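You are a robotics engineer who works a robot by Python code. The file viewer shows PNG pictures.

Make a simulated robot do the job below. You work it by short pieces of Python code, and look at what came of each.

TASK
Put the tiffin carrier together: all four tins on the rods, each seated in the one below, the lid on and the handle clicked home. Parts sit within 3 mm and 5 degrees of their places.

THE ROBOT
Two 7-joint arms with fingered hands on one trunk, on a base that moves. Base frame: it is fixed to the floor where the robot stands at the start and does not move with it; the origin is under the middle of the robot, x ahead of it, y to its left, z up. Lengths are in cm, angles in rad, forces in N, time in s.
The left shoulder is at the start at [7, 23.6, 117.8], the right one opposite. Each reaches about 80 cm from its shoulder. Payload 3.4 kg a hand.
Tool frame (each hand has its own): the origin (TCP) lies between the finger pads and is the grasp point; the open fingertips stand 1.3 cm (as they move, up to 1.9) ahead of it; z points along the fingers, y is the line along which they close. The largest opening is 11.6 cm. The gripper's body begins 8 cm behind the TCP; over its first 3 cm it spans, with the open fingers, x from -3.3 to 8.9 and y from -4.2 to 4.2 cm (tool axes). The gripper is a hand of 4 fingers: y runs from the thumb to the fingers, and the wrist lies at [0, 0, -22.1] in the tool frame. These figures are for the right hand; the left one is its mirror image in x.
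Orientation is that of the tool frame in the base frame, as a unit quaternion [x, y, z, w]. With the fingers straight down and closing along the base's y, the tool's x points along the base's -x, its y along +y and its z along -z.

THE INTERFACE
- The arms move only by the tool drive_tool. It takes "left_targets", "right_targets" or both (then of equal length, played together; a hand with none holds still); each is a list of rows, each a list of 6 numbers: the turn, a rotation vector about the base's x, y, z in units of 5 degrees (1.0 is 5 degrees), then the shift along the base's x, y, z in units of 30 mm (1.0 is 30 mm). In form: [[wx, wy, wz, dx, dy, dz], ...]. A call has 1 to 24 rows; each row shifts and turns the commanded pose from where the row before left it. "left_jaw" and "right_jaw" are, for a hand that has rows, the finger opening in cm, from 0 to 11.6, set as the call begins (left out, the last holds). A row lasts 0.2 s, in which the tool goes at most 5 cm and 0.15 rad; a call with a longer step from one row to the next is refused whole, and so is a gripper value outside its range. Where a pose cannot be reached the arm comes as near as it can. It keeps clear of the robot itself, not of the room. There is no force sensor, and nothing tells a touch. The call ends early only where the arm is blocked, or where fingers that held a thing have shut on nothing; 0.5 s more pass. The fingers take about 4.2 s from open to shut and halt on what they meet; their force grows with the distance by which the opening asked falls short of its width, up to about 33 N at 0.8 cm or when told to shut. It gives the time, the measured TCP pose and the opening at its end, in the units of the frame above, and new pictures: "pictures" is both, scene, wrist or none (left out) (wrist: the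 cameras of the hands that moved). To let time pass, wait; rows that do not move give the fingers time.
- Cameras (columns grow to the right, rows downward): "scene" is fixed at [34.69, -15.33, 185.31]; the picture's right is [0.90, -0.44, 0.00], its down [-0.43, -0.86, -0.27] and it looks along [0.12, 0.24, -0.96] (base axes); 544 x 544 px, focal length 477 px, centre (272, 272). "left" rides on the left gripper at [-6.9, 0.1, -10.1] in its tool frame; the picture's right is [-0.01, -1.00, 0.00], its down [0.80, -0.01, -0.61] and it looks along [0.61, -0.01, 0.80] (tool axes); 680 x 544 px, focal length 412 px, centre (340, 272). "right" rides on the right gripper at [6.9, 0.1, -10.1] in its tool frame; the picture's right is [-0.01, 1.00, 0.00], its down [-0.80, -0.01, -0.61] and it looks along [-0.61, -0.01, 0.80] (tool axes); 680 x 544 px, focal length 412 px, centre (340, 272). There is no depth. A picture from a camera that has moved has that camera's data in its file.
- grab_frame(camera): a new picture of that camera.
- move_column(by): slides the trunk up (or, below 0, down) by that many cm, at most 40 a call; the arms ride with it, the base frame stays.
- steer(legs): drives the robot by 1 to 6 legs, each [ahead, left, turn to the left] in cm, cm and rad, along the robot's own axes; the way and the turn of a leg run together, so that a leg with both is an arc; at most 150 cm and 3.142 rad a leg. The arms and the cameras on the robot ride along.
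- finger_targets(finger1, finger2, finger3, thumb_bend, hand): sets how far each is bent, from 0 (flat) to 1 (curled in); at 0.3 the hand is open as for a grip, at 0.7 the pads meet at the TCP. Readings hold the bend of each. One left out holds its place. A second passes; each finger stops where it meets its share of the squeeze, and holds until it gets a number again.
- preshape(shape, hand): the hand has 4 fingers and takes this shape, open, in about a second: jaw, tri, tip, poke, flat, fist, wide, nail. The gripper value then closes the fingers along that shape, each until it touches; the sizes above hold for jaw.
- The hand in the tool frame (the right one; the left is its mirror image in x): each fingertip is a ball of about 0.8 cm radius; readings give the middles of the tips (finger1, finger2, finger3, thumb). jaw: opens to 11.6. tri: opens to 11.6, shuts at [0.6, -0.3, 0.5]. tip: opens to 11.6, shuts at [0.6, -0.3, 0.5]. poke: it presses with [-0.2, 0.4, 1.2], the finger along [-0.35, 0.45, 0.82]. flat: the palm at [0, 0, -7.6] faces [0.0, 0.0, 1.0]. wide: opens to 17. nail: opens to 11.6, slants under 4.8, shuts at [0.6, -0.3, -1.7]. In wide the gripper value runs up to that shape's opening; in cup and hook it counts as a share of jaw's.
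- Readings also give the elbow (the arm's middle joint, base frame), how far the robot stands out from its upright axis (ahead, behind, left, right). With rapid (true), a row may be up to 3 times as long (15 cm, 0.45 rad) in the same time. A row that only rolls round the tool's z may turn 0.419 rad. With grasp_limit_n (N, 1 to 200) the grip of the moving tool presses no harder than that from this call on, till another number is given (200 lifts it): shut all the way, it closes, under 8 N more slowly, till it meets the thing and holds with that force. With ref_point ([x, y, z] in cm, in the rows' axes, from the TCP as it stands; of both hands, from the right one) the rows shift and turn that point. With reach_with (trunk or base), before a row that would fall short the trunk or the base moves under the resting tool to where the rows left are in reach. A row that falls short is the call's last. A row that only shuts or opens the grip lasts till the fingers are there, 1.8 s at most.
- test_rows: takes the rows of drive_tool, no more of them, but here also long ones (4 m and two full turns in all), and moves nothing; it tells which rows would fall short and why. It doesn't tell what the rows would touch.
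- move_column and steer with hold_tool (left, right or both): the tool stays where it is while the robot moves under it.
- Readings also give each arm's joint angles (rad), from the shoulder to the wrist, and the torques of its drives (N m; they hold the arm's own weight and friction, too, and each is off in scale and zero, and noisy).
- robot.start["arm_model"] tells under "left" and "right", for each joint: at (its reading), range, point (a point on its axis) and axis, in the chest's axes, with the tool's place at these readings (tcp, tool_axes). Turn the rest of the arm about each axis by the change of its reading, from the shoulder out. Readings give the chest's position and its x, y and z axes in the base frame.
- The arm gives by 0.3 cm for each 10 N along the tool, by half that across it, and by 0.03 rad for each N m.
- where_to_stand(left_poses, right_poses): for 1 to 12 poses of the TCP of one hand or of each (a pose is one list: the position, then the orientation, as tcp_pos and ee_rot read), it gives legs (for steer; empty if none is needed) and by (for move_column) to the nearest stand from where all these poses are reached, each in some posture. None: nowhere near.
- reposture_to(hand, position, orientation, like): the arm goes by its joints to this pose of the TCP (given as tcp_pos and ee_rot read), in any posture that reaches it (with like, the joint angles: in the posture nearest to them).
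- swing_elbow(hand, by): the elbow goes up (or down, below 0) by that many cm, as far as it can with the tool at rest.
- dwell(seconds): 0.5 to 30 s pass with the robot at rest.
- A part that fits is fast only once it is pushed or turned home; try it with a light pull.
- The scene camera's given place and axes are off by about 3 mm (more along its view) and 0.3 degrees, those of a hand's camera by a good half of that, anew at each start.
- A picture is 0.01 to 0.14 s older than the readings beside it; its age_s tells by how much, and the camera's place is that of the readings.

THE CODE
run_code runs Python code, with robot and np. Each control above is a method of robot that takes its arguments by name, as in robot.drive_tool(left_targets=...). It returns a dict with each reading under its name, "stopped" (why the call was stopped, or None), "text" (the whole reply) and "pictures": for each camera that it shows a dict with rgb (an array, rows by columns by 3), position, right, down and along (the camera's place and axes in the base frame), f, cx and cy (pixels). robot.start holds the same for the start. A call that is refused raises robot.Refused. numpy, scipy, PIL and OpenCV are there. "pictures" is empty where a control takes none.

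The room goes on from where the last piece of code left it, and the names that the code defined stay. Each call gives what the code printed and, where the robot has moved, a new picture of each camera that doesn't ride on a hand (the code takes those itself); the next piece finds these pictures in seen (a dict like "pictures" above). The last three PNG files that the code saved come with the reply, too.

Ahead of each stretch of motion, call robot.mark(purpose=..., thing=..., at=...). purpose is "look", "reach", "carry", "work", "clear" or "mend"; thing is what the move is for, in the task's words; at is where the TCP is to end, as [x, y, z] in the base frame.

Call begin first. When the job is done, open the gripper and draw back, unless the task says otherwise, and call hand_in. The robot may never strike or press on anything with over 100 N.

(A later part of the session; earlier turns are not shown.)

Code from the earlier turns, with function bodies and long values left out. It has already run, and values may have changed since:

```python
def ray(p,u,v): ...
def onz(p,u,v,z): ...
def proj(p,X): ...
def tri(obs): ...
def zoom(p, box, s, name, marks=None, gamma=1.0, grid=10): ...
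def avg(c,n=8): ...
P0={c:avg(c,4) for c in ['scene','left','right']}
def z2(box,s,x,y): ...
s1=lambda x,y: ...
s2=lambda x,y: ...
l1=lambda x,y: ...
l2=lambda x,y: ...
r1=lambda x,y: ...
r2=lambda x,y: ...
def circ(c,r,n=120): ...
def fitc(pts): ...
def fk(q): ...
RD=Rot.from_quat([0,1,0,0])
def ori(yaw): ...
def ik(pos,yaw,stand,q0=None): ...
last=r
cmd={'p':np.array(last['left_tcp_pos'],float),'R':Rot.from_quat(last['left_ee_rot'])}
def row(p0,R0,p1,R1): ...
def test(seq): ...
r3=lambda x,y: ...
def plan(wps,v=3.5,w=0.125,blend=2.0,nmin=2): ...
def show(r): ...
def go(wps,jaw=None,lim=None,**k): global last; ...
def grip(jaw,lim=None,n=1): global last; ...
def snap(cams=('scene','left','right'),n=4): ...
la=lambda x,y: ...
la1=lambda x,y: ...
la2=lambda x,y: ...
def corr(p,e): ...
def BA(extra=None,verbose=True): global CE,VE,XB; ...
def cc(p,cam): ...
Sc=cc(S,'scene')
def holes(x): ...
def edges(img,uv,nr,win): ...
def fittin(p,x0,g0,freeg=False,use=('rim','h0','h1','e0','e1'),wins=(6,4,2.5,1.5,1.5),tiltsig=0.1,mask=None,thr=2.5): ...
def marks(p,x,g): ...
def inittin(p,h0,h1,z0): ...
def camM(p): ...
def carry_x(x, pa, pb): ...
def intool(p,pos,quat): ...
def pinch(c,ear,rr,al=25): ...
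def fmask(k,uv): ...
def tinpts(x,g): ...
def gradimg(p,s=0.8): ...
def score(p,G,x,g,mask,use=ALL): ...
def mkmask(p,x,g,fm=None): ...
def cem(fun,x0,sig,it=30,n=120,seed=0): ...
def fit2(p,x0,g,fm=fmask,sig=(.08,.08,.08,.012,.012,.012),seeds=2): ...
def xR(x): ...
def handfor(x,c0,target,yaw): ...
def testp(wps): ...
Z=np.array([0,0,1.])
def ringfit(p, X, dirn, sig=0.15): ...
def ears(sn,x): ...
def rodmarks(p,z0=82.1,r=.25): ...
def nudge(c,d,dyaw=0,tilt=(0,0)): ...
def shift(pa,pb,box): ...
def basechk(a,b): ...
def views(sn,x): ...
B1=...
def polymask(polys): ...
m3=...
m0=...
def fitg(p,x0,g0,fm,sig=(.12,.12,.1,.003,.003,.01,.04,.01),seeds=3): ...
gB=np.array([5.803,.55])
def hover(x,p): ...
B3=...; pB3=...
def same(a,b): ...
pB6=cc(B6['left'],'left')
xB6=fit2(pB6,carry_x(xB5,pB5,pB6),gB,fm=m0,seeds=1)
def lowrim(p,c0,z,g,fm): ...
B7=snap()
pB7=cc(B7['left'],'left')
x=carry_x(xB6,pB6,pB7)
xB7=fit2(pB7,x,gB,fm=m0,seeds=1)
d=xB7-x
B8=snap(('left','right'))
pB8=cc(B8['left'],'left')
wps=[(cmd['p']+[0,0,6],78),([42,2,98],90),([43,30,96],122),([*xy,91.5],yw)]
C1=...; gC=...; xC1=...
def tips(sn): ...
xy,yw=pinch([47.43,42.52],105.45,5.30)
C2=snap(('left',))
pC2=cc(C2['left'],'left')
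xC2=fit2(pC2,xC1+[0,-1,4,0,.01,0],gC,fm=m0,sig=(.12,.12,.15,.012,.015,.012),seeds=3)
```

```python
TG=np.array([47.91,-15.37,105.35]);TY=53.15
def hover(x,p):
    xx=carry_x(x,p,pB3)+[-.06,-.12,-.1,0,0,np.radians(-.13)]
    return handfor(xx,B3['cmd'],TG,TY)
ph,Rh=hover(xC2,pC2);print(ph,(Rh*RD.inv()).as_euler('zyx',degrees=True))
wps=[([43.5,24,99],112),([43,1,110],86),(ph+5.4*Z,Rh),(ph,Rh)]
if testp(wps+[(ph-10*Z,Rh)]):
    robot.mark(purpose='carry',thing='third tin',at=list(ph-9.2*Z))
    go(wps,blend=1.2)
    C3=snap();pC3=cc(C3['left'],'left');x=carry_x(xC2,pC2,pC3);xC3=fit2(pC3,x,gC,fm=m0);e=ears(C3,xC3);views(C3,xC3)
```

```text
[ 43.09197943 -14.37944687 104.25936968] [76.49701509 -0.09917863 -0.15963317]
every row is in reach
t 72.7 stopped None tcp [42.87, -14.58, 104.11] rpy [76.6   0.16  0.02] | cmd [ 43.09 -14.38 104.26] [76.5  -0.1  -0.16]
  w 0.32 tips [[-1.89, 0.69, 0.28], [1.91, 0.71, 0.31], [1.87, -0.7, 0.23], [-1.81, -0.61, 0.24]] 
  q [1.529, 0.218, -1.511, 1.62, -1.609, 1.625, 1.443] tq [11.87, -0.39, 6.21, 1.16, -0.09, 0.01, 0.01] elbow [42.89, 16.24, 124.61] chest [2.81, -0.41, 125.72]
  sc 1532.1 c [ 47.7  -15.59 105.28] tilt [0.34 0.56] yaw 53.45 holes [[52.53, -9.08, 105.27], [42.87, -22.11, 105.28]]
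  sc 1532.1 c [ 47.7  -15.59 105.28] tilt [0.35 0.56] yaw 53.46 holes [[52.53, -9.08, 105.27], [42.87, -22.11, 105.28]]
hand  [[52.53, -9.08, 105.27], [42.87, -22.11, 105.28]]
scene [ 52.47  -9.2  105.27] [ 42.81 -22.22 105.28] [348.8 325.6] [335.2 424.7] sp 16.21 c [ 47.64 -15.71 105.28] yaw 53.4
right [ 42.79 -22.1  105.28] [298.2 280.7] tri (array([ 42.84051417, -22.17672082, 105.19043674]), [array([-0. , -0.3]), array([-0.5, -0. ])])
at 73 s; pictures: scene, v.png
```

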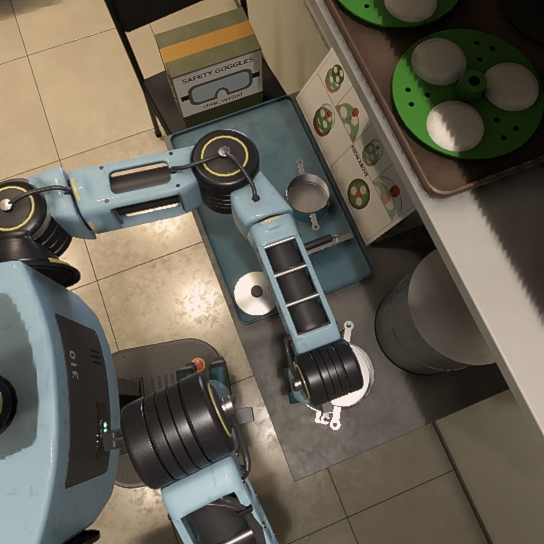

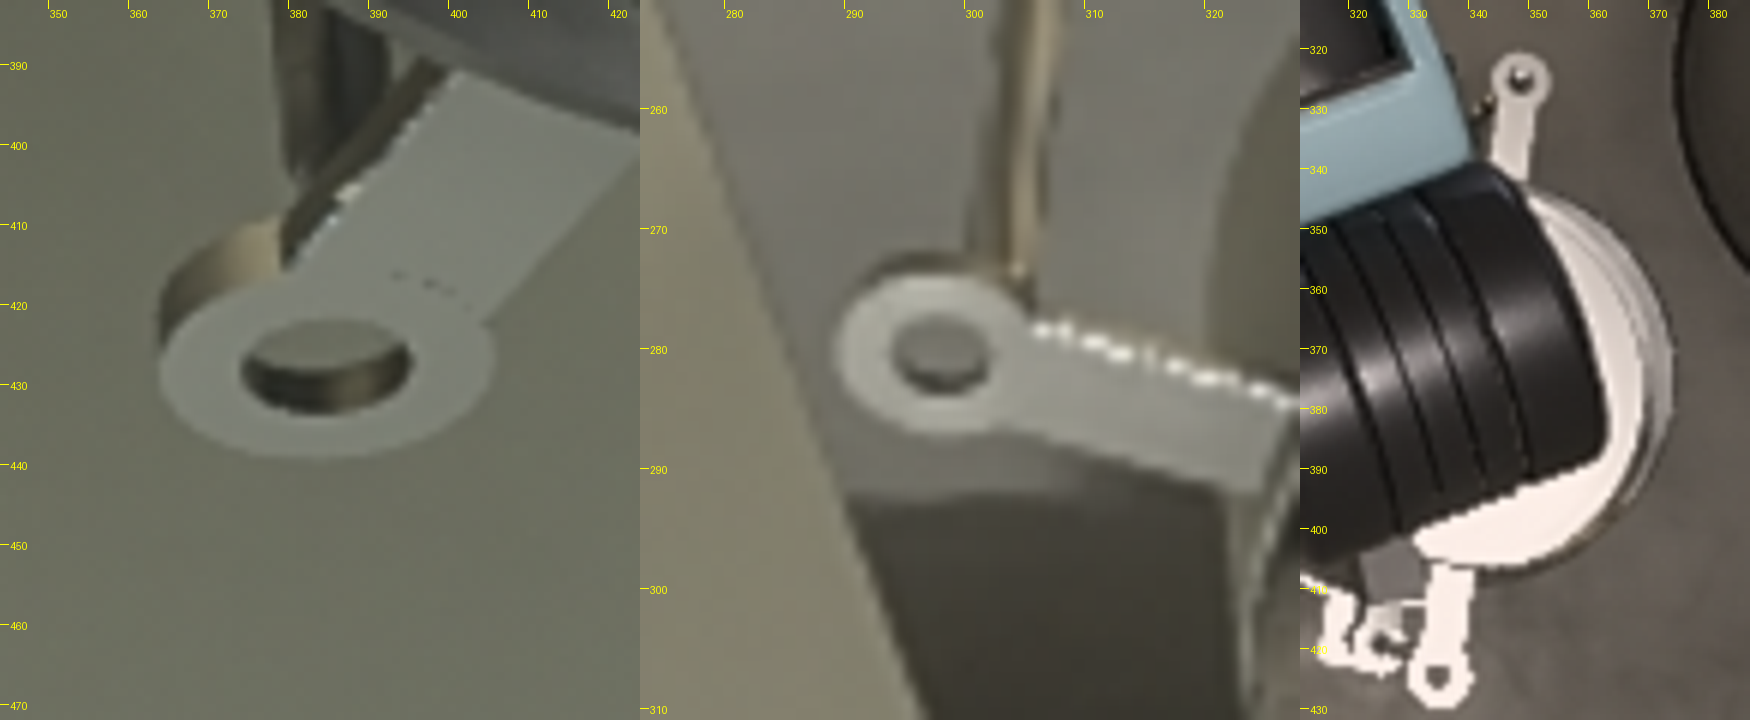

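```python
go([nudge(xC3[:3],[.23,.14,-.1],-.25,-xC3[3:5]*.7)])
C4=snap();pC4=cc(C4['left'],'left');xC4=fit2(pC4,carry_x(xC3,pC3,pC4),gC,fm=m0,seeds=1);e=ears(C4,xC4);views(C4,xC4)
```

```text
t 74.4 stopped None tcp [43.29, -14.1, 103.98] rpy [76.19 -0.62 -0.24] | cmd [ 43.33 -14.22 104.12] [76.25 -0.49 -0.4 ]
  w 0.32 tips [[-1.89, 0.69, 0.28], [1.91, 0.71, 0.31], [1.87, -0.7, 0.23], [-1.81, -0.61, 0.24]] 
  q [1.527, 0.243, -1.513, 1.642, -1.621, 1.616, 1.435] tq [11.99, -0.66, 6.38, 1.04, -0.07, 0.05, 0.01] elbow [42.97, 16.9, 124.84] chest [2.82, -0.39, 125.72]
  sc 1526.3 c [ 48.1  -15.14 105.3 ] tilt [-0.14 -0.07] yaw 53.01 holes [[52.98, -8.66, 105.29], [43.22, -21.62, 105.31]]
hand  [[52.98, -8.66, 105.29], [43.22, -21.62, 105.31]]
scene [ 52.87  -8.8  105.29] [ 43.15 -21.7  105.31] [349.7 322.4] [335.5 420.8] sp 16.15 c [ 48.01 -15.25 105.3 ] yaw 53.02
right [ 43.01 -21.56 105.31] [304.2 281.4] tri (array([ 43.19086348, -21.68678525, 105.04887192]), [array([-0. , -0.3]), array([-0.4, -0. ])])
at 74 s; pictures: scene, v.png
```

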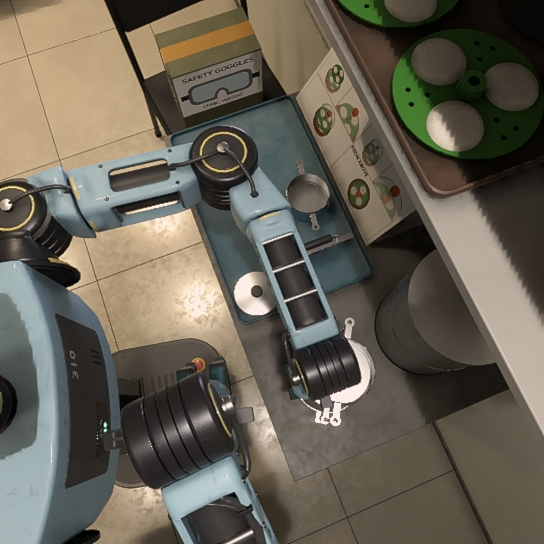

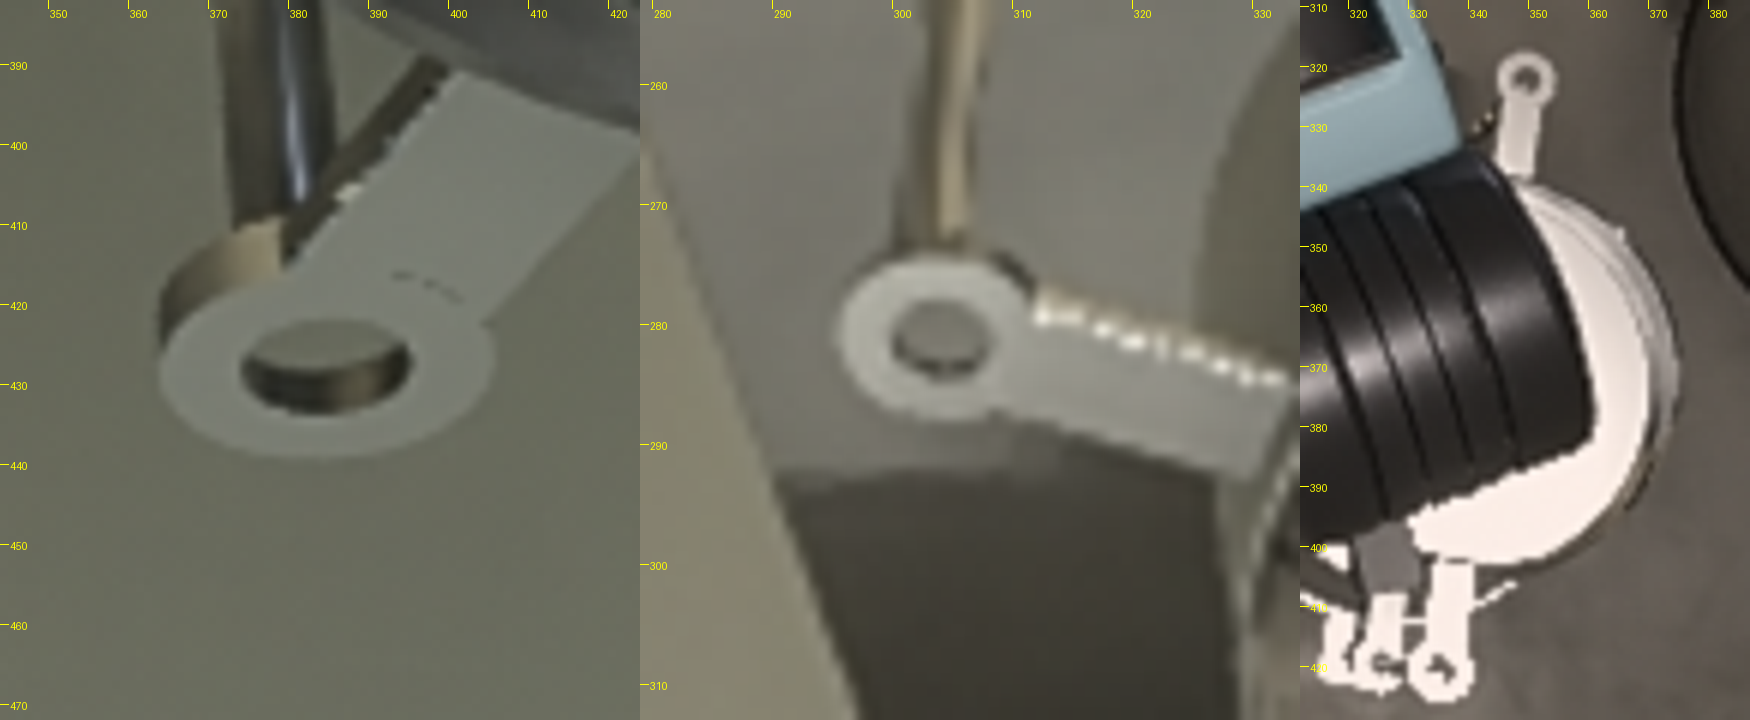

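```python
go([(cmd['p']+[-.09,-.13,-.15],cmd['R']),(cmd['p']+[-.09,-.13,-1.3],cmd['R'])],v=.4,blend=0)
C5=snap(('left',));pC5=cc(C5['left'],'left');x=carry_x(xC4,pC4,pC5);xC5=fit2(pC5,x,gC,fm=m0,seeds=1)
d=xC5-x;print(d[:3].round(2),np.degrees(d[3:]).round(2))
if np.abs(d[:3]).max()<.12 and np.abs(np.degrees(d[3:])).max()<1 and same(C4,C5):
    go([(cmd['p']+[-.03,.08,96.8-103.85],cmd['R'])],v=1.6)
C6=snap();pC6=cc(C6['left'],'left');xC6=fit2(pC6,carry_x(xC5,pC5,pC6),gC,fm=m0,seeds=1);e=ears(C6,xC6);views(C6,xC6)
print(lowrim(pC6,[47.85,-15.25],xC6[2]-5.38,gB,lambda k,uv:uv[:,1]<150))
zoom(pC6,(250,0,680,480),3,'l.png',grid=50)
```

```text
t 76.1 stopped None tcp [43.25, -14.15, 102.78] rpy [76.19 -0.53 -0.31] | cmd [ 43.24 -14.35 102.82] [76.25 -0.49 -0.4 ]
  w 0.33 tips [[-1.89, 0.69, 0.28], [1.91, 0.71, 0.31], [1.87, -0.7, 0.23], [-1.81, -0.61, 0.24]] 
  q [1.51, 0.239, -1.531, 1.637, -1.639, 1.597, 1.435] tq [12.23, -1.55, 6.43, 0.74, -0.07, 0.02, -0.01] elbow [43.09, 16.29, 123.96] chest [2.82, -0.4, 125.72]
  sc 1514.3 c [ 48.14 -15.22 103.96] tilt [-0.14  0.04] yaw 53.12 holes [[53.01, -8.73, 103.94], [43.27, -21.7, 103.98]]
[ 0.01  0.01 -0.  ] [-0.05  0.1   0.15]
rim shift (array([-0.13, -0.49], dtype=float32), 0.96)
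t 78.1 stopped None tcp [42.97, -14.14, 95.72] rpy [76.19 -0.53 -0.31] | cmd [ 43.21 -14.27  95.77] [76.25 -0.49 -0.4 ]
  w 0.32 tips [[-1.89, 0.69, 0.28], [1.91, 0.71, 0.31], [1.87, -0.7, 0.23], [-1.84, -0.62, 0.29]] 
  q [1.401, 0.23, -1.627, 1.604, -1.751, 1.478, 1.424] tq [12.16, -1.2, 6.41, 1.39, -0.1, 0.04, -0.01] elbow [42.42, 16.39, 121.13] chest [2.82, -0.4, 125.72]
  sc 1438.0 c [ 47.95 -15.19  96.91] tilt [-0.12  0.1 ] yaw 53.25 holes [[52.8, -8.69, 96.89], [43.1, -21.68, 96.93]]
hand  [[52.8, -8.69, 96.89], [43.1, -21.68, 96.93]]
scene [52.72 -8.83 96.89] [ 43.07 -21.81  96.93] [342.  330.7] [329.3 420.3] sp 16.17 c [ 47.9  -15.32  96.91] yaw 53.38
right [ 43.05 -21.71  96.93] [308.5 234. ] tri (array([ 43.09962238, -21.77923674,  96.81542376]), [array([-0. , -0.2]), array([-0.4, -0. ])])
(np.float64(429.76697102571495), array([ 48.01152489, -15.1908793 ]))
at 78 s; pictures: scene, v.png, l.png
```

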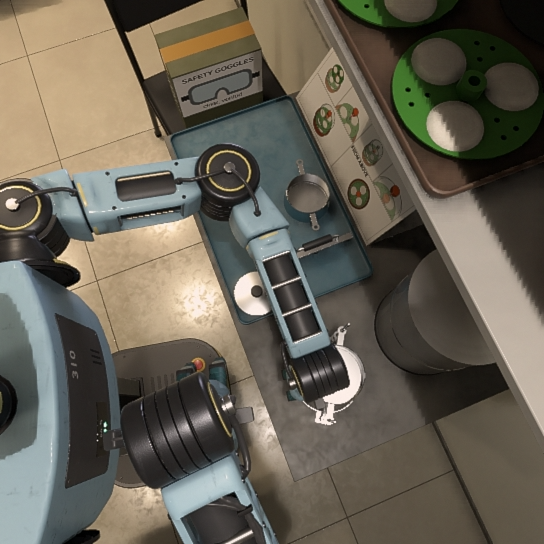

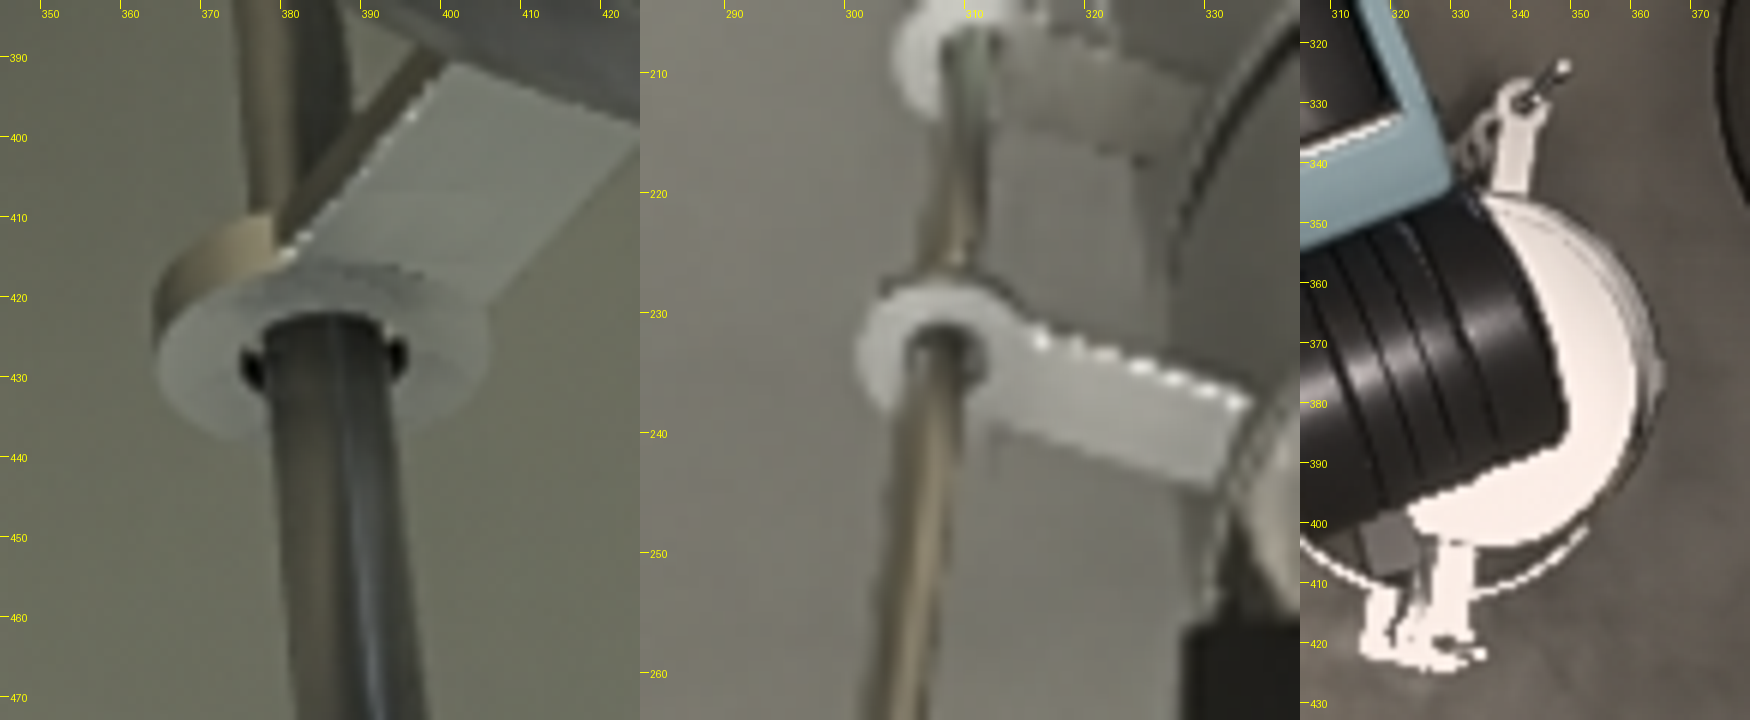

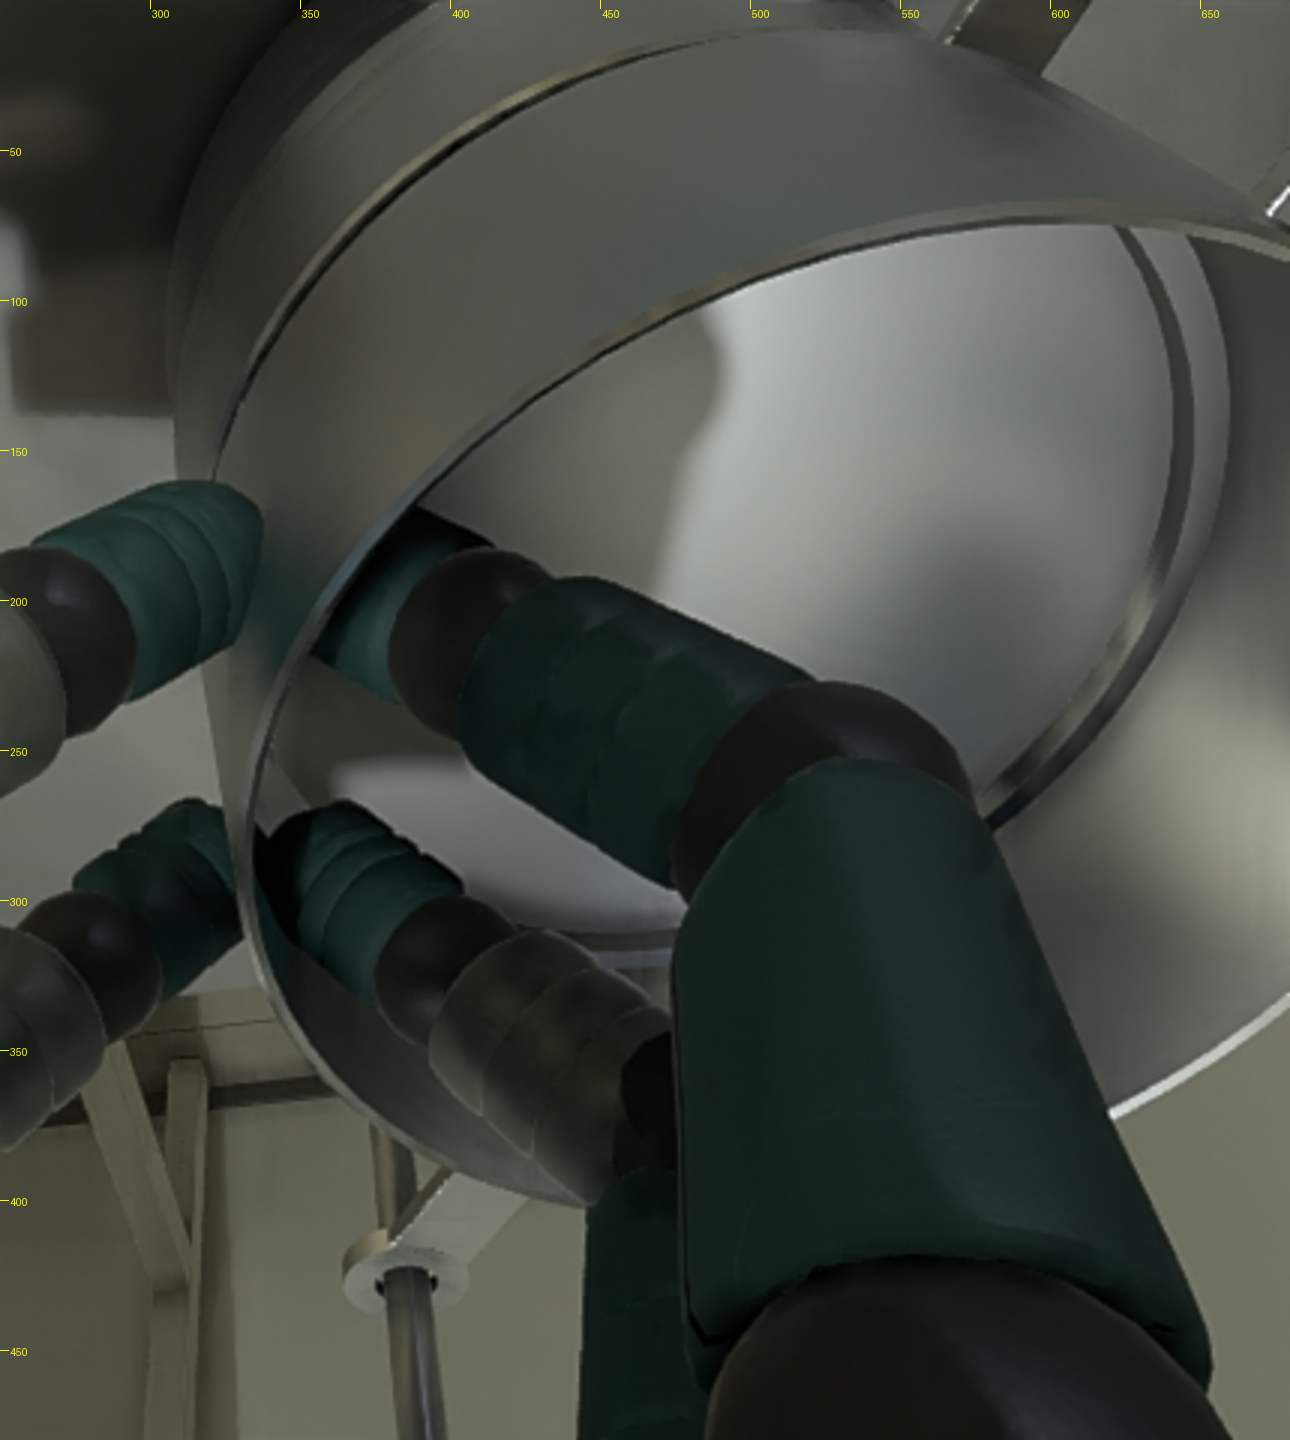

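```python
go([(cmd['p']+[0,0,-.72],cmd['R'])],v=.4)
C7=snap(('left',));pC7=cc(C7['left'],'left');x=carry_x(xC6,pC6,pC7);xC7=fit2(pC7,x,gC,fm=m0,seeds=1);d=xC7-x;print(d[:3].round(2),np.degrees(d[3:]).round(2))
zoom(pC7,(250,0,680,480),2,'l0.png',grid=50)
assert np.abs(d[:3]).max()<.15 and np.abs(np.degrees(d[3:])).max()<1.2 and xC7[2]<96.4
robot.mark(purpose='clear',thing='third tin',at=list(cmd['p']+[0,0,6]))
grip(3.0,n=1)
C8=snap(('left',));pC8=cc(C8['left'],'left');xC8=fit2(pC8,xC7,gC,fm=m3,seeds=1)
assert last['left_grip_width']>2
xy,yw=pinch([62.63,22.45],75.5,4.80);print(xy,yw)
wps=[(cmd['p']+[0,0,5.5],77),([43,1,101],85),([53,15,96.5],96),([*xy,91.5],yw)]
if testp(wps+[([*xy,86],yw)]):
    robot.mark(purpose='reach',thing='smallest tin',at=[*xy,86.0])
    go(wps,blend=1.5)
    D1=snap();pD1=cc(D1['left'],'left');xD=np.r_[62.63,22.45,86.95,0,0,np.radians(75.5)];gD=np.array([4.80,.55])
    xD1,g_=fitg(pD1,xD,gD,m3,seeds=2)
    for c in ('scene','right'): fit2(cc(D1[c],c),np.r_[47.9,-15.3,96.15,0,0,np.radians(53.3)],gC,fm=None,sig=(.1,.1,.01,.001,.001,.005),seeds=1)
    tips(D1)
    zoom(pD1,(0,0,680,544),2,'l.png',marks=marks(pD1,xD1,gD)[::3],grid=50)
    zoom(D1['right'],(280,120,480,340),6,'r.png')
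```

```text
t 79.6 stopped None tcp [43.15, -14.16, 94.9] rpy [76.19 -0.62 -0.24] | cmd [ 43.21 -14.27  95.05] [76.25 -0.49 -0.4 ]
  w 0.32 tips [[-1.89, 0.69, 0.28], [1.91, 0.71, 0.31], [1.87, -0.7, 0.23], [-1.84, -0.62, 0.29]] 
  q [1.393, 0.227, -1.635, 1.595, -1.761, 1.468, 1.421] tq [12.18, -1.63, 6.07, 1.21, -0.16, 0.06, -0.01] elbow [42.46, 16.13, 120.77] chest [2.79, -0.4, 125.72]
  sc 1444.8 c [ 48.03 -15.27  96.29] tilt [-0.34 -0.78] yaw 53.16 holes [[52.89, -8.78, 96.31], [43.17, -21.76, 96.26]]
[-0.02 -0.    0.07] [-0.22 -0.8  -0.07]
t 80.7 stopped None tcp [43.18, -14.16, 94.92] rpy [76.19 -0.69 -0.33] | cmd [ 43.21 -14.27  95.05] [76.25 -0.49 -0.4 ]
  w 3.03 tips [[-1.91, 2.29, 0.35], [1.91, 2.37, 0.53], [1.92, -2.29, 0.35], [-1.8, -2.35, 0.45]] 
  q [1.393, 0.229, -1.635, 1.597, -1.763, 1.468, 1.422] tq [11.13, -1.95, 5.61, 1.07, -0.06, -0.05, -0.07] elbow [42.45, 16.43, 120.69] chest [2.8, -0.4, 125.72]
  sc 1276.3 c [ 47.95 -15.28  95.98] tilt [-0.13  0.02] yaw 53.17 holes [[52.81, -8.79, 95.97], [43.09, -21.78, 96.0]]
[58.20390613 21.62967199] 100.5
every row is in reach
t 85.2 stopped None tcp [58.1, 21.74, 91.24] rpy [100.3   0.   -0. ] | cmd [58.2  21.63 91.5 ] [100.5   0.   -0. ]
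  w 2.99 tips [[-1.91, 2.29, 0.35], [1.91, 2.37, 0.53], [1.92, -2.29, 0.35], [-1.8, -2.35, 0.45]] 
  q [1.307, 1.157, -1.616, 1.625, -1.696, 1.29, 0.948] tq [9.89, 1.74, 5.92, 1.28, -0.02, 0.15, 0.02] elbow [35.3, 39.81, 122.14] chest [2.88, -0.2, 125.86]
  sc 2190.5 c [62.6  22.53 86.91] tilt [-0.09 -0.07] yaw 75.41 [4.806 0.549]
  sc 2190.6 c [62.6  22.53 86.91] tilt [-0.09 -0.07] yaw 75.41 [4.807 0.55 ]
  sc 3966.4 c [ 47.77 -15.32  96.13] tilt [0.   0.03] yaw 53.0 holes [[52.65, -8.84, 96.13], [42.89, -21.79, 96.14]]
  sc 2927.3 c [ 47.74 -15.32  96.13] tilt [-0.05  0.01] yaw 53.16 holes [[52.6, -8.83, 96.12], [42.88, -21.81, 96.13]]
tips [ 52.76  -8.94 104.57] [ 42.91 -21.63 104.57] [ 47.84 -15.28 104.57] 52.19
at 85 s; pictures: scene, l0.png, l.png, r.png
```

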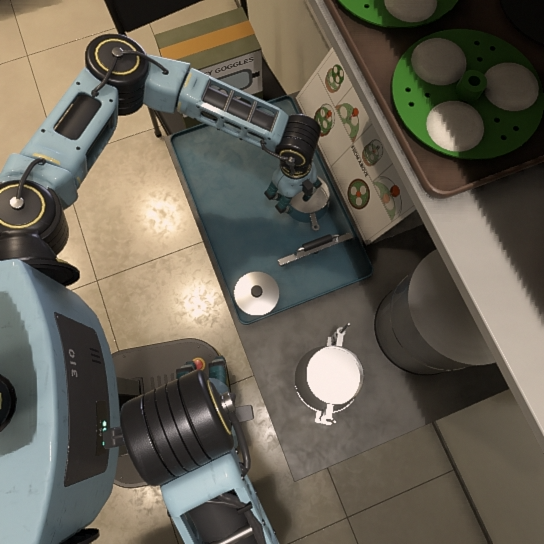

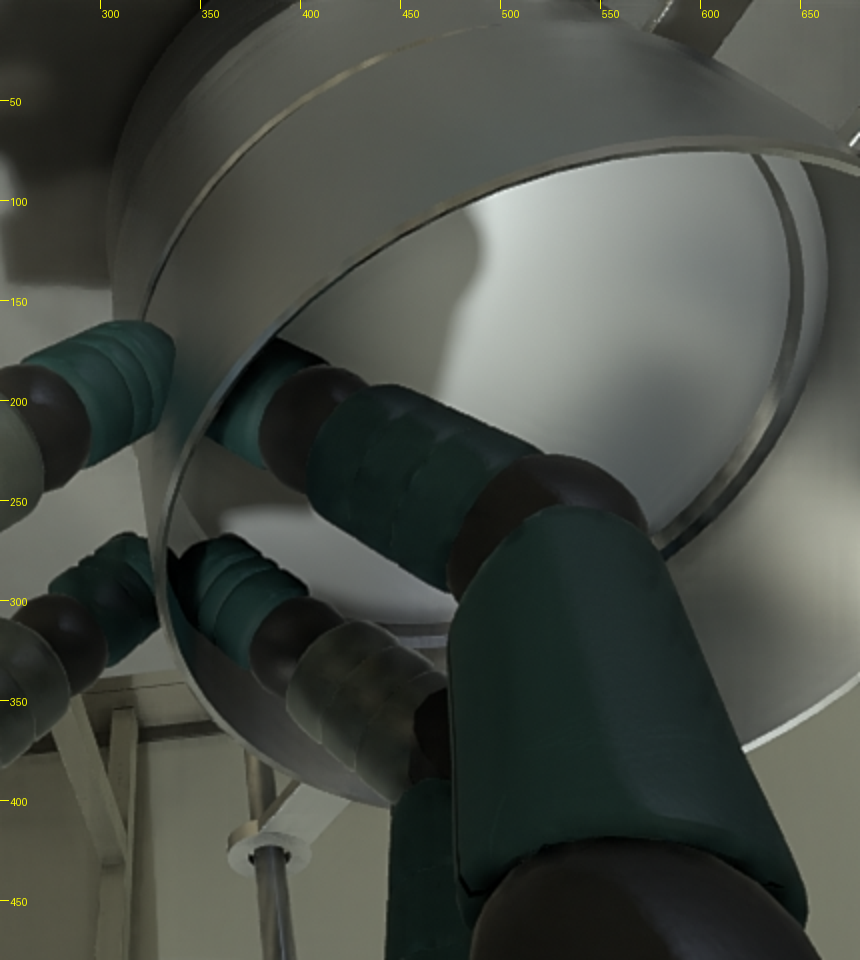

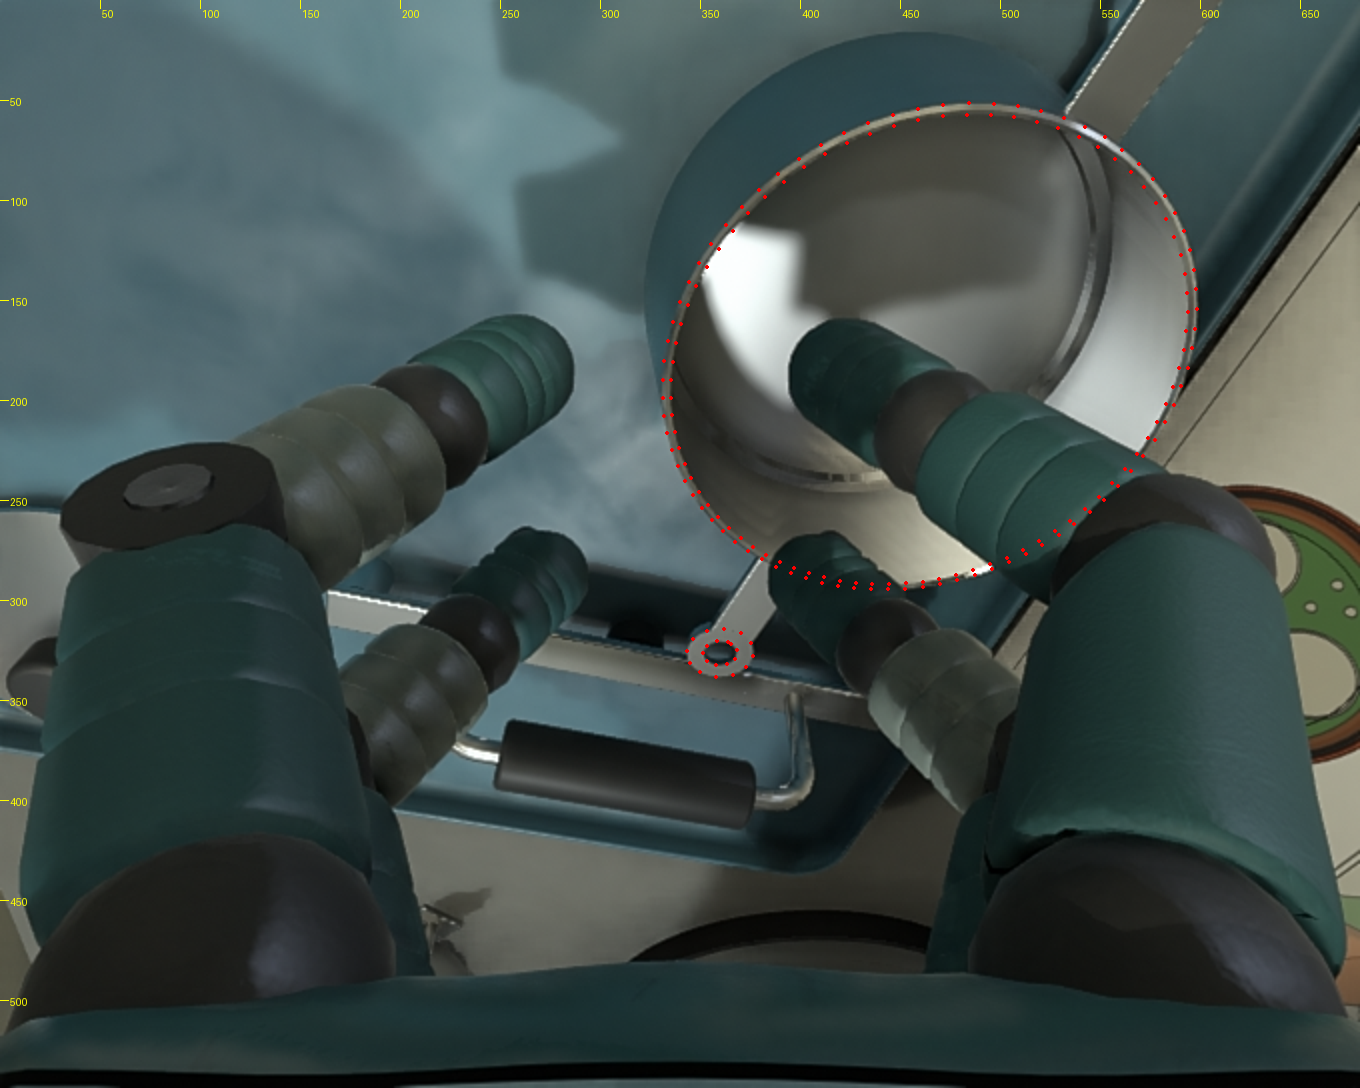

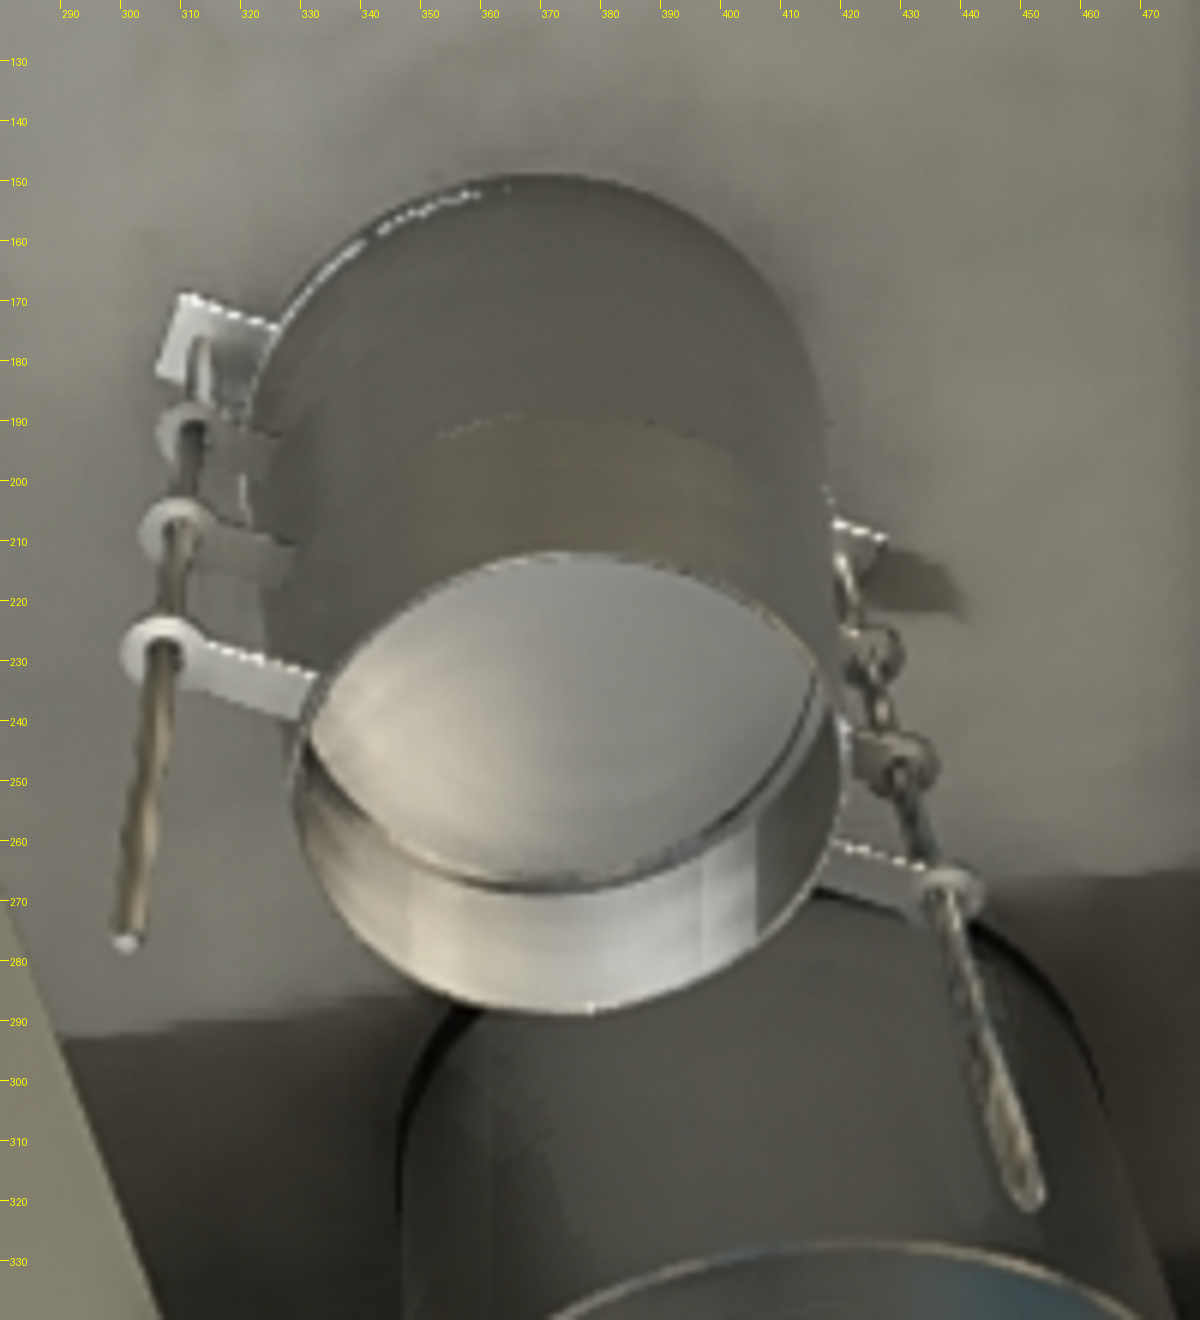

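```python
xy,yw=pinch([62.63,22.48],75.45,4.80)
robot.mark(purpose='reach',thing='smallest tin',at=[*xy,86.0])
go([([*xy,86.0],yw)],v=2.2)
grip(0,n=2)
robot.mark(purpose='carry',thing='smallest tin',at=[43.5,-14.4,99.8])
go([(cmd['p']+[0,0,2.5],yw),(cmd['p']+[-1.5,0,5],yw)],v=2.2,blend=.8)
D2=snap(('left',));pD2=cc(D2['left'],'left')
xD2=fit2(pD2,xD1+[-1.5,0,5,0,.005,0],gD,fm=m0,sig=(.12,.12,.15,.012,.015,.02),seeds=4)
zoom(pD2,(300,0,680,480),3,'l.png',marks=marks(pD2,xD2,gD)[::2],grid=50)
```

```text
t 86.6 stopped None tcp [58.28, 21.73, 85.77] rpy [100.3   0.   -0. ] | cmd [58.2  21.66 86.  ] [100.45   0.    -0.  ]
  w 2.99 tips [[-1.91, 2.29, 0.35], [1.91, 2.37, 0.53], [1.92, -2.29, 0.35], [-1.8, -2.35, 0.45]] 
  q [1.21, 1.091, -1.644, 1.524, -1.73, 1.169, 0.93] tq [8.94, 1.82, 5.37, 1.25, -0.08, -0.01, 0.03] elbow [35.55, 38.59, 120.48] chest [2.88, -0.21, 125.86]
t 88.9 stopped None tcp [58.27, 21.74, 85.73] rpy [100.39   0.07  -0.09] | cmd [58.2  21.66 86.  ] [100.45   0.    -0.  ]
  w 0.21 tips [[-1.9, 0.8, 0.36], [1.92, 0.7, 0.41], [1.91, -0.8, 0.31], [-1.81, -0.66, 0.29]] 
  q [1.21, 1.091, -1.644, 1.522, -1.73, 1.169, 0.93] tq [10.02, 1.49, 5.66, 0.92, -0.05, 0.04, -0.03] elbow [35.55, 38.59, 120.48] chest [2.9, -0.2, 125.86]
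t 90.3 stopped None tcp [56.59, 21.74, 90.86] rpy [100.39  -0.09  -0.07] | cmd [56.7  21.66 91.  ] [100.45   0.    -0.  ]
  w 0.21 tips [[-1.85, 0.76, 0.28], [1.98, 0.58, 0.35], [1.91, -0.8, 0.31], [-1.82, -0.51, 0.35]] 
  q [1.278, 1.196, -1.6, 1.696, -1.721, 1.281, 0.984] tq [9.83, 1.88, 6.25, 1.38, 0.04, 0.12, -0.02] elbow [33.93, 40.39, 122.09] chest [2.89, -0.19, 125.86]
  sc 1430.5 c [61.02 22.74 91.87] tilt [-0.5  -0.49] yaw 75.7 holes [[63.03, 30.6, 91.82], [59.02, 14.88, 91.92]]
  sc 1473.4 c [61.01 22.8  91.92] tilt [-0.02 -0.28] yaw 78.71 holes [[62.59, 30.75, 91.92], [59.42, 14.85, 91.91]]
  sc 1424.6 c [61.02 22.75 91.88] tilt [-0.22 -0.52] yaw 75.81 holes [[63.01, 30.61, 91.87], [59.03, 14.89, 91.9]]
  sc 1433.1 c [61.01 22.82 91.94] tilt [-0.05  0.11] yaw 75.68 holes [[63.01, 30.68, 91.93], [59.0, 14.96, 91.95]]
at 90 s; pictures: scene, l.png
```

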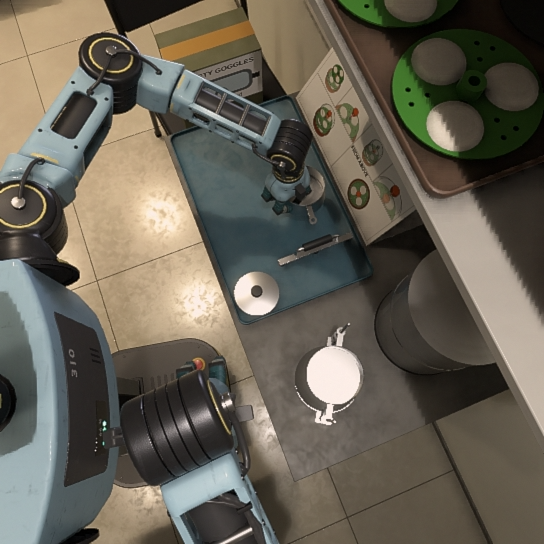

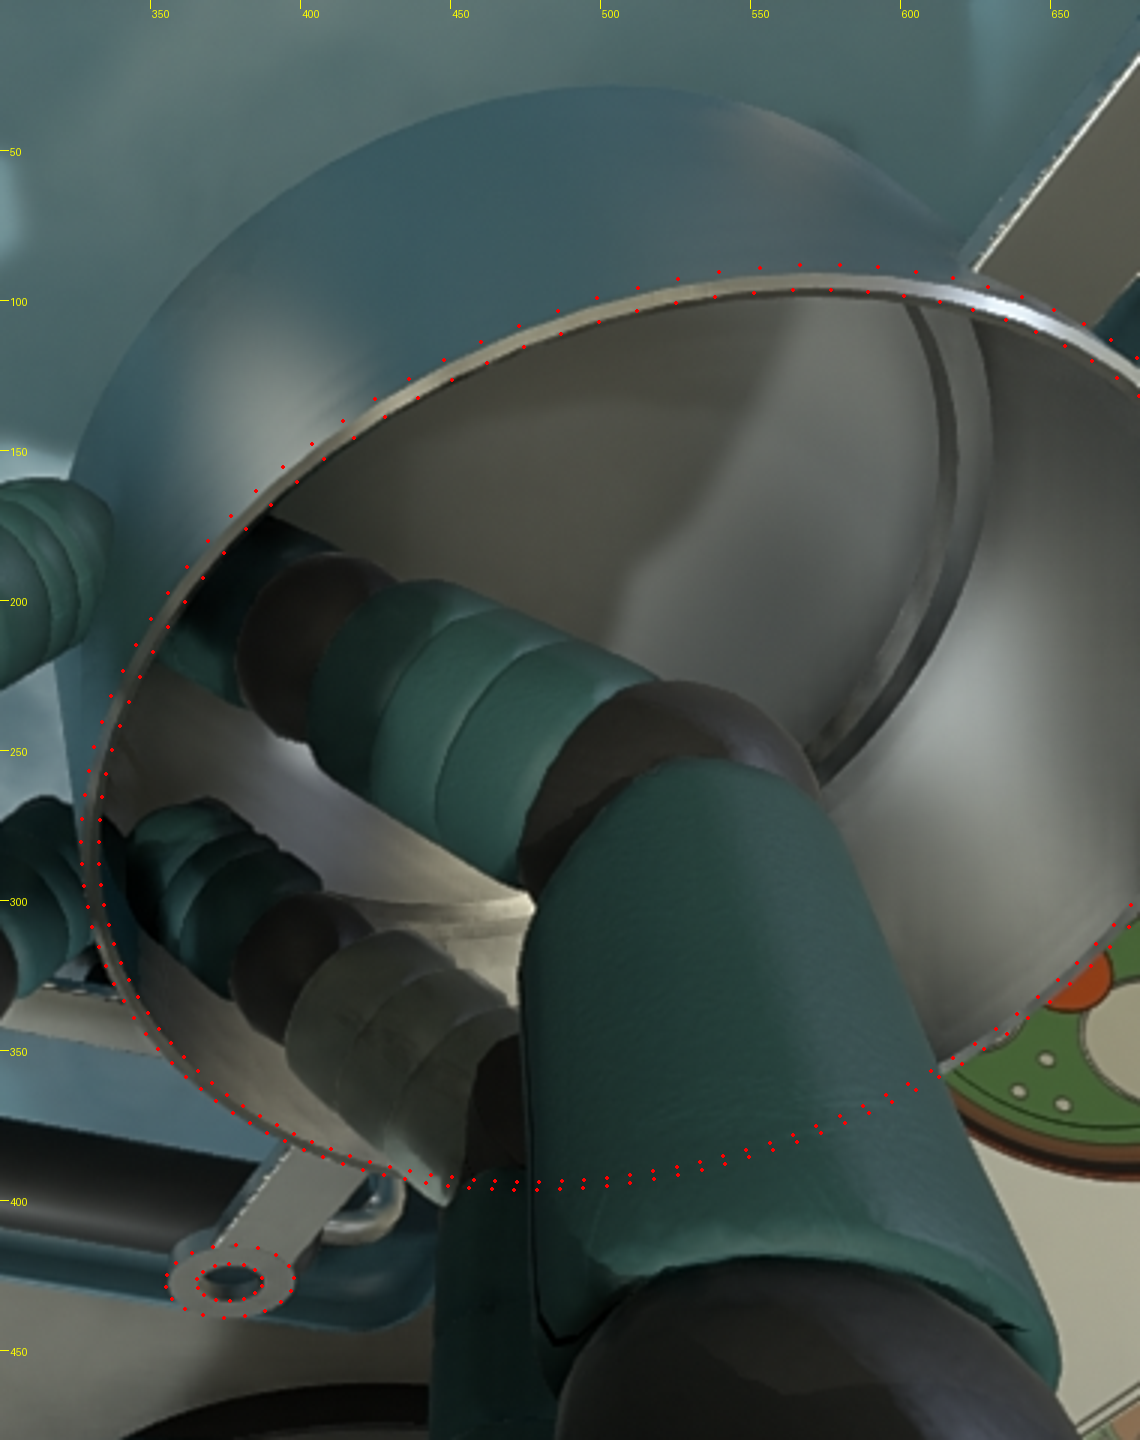

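```python
xD2=fit2(pD2,xD2+[0,-.03,-.02,0,0,0],gD,fm=m0,sig=(.05,.05,.06,.01,.01,.006),seeds=4)
TG=np.array([47.90,-15.37,105.45]);TY=53.1
ph,Rh=hover(xD2,pD2);print(ph,(Rh*RD.inv()).as_euler('zyx',degrees=True))
wps=[([51,20,96.5],97),([45,12,104],90),([43.5,0,110],82),(ph+5.4*Z,Rh),(ph,Rh)]
if testp(wps+[(ph-5*Z,Rh)]):
    robot.mark(purpose='carry',thing='smallest tin',at=list(ph-4.6*Z))
    go(wps,blend=1.2,v=3.0)
    D3=snap();pD3=cc(D3['left'],'left');x=carry_x(xD2,pD2,pD3);xD3=fit2(pD3,x,gD,fm=m0);e=ears(D3,xD3);views(D3,xD3)
```

```text
sc 1554.9 c [61.02 22.75 91.88] tilt [-0.14 -0.5 ] yaw 78.97 holes [[62.57, 30.71, 91.88], [59.46, 14.79, 91.89]]
  sc 1554.9 c [61.02 22.75 91.88] tilt [-0.14 -0.5 ] yaw 78.97 holes [[62.57, 30.71, 91.88], [59.46, 14.79, 91.89]]
  sc 1554.8 c [61.02 22.75 91.88] tilt [-0.14 -0.5 ] yaw 78.97 holes [[62.57, 30.71, 91.88], [59.46, 14.79, 91.89]]
  sc 1554.9 c [61.01 22.75 91.88] tilt [-0.14 -0.49] yaw 78.97 holes [[62.57, 30.71, 91.88], [59.46, 14.79, 91.89]]
[ 43.58495682 -14.42522716 104.41990524] [74.38647135  0.54770978  0.19977193]
every row is in reach
t 95.5 stopped None tcp [43.35, -14.34, 104.22] rpy [74.31  0.8   0.11] | cmd [ 43.58 -14.43 104.42] [74.39  0.55  0.2 ]
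  w 0.21 tips [[-1.85, 0.76, 0.28], [1.98, 0.58, 0.35], [1.91, -0.8, 0.31], [-1.82, -0.51, 0.35]] 
  q [1.562, 0.227, -1.541, 1.6, -1.567, 1.599, 1.381] tq [12.03, -0.49, 6.28, 0.87, -0.05, 0.02, -0.05] elbow [42.94, 16.38, 125.42] chest [2.92, -0.57, 125.76]
  sc 1637.5 c [ 47.82 -15.39 105.35] tilt [0.13 0.61] yaw 53.28 holes [[52.67, -8.89, 105.31], [42.97, -21.9, 105.38]]
  sc 1637.6 c [ 47.82 -15.39 105.35] tilt [0.14 0.61] yaw 53.28 holes [[52.67, -8.89, 105.31], [42.97, -21.9, 105.38]]
hand  [[52.67, -8.89, 105.31], [42.97, -21.9, 105.38]]
scene [ 52.58  -9.02 105.31] [ 42.88 -21.98 105.38] [348.9 324.3] [334.9 423.2] sp 16.19 c [ 47.73 -15.5  105.35] yaw 53.19
right [ 42.75 -21.87 105.38] [300.5 281.2] tri (array([ 42.91280157, -21.97475062, 105.15016773]), [array([-0. , -0.1]), array([-0.2, -0. ])])
at 96 s; pictures: scene, v.png
```

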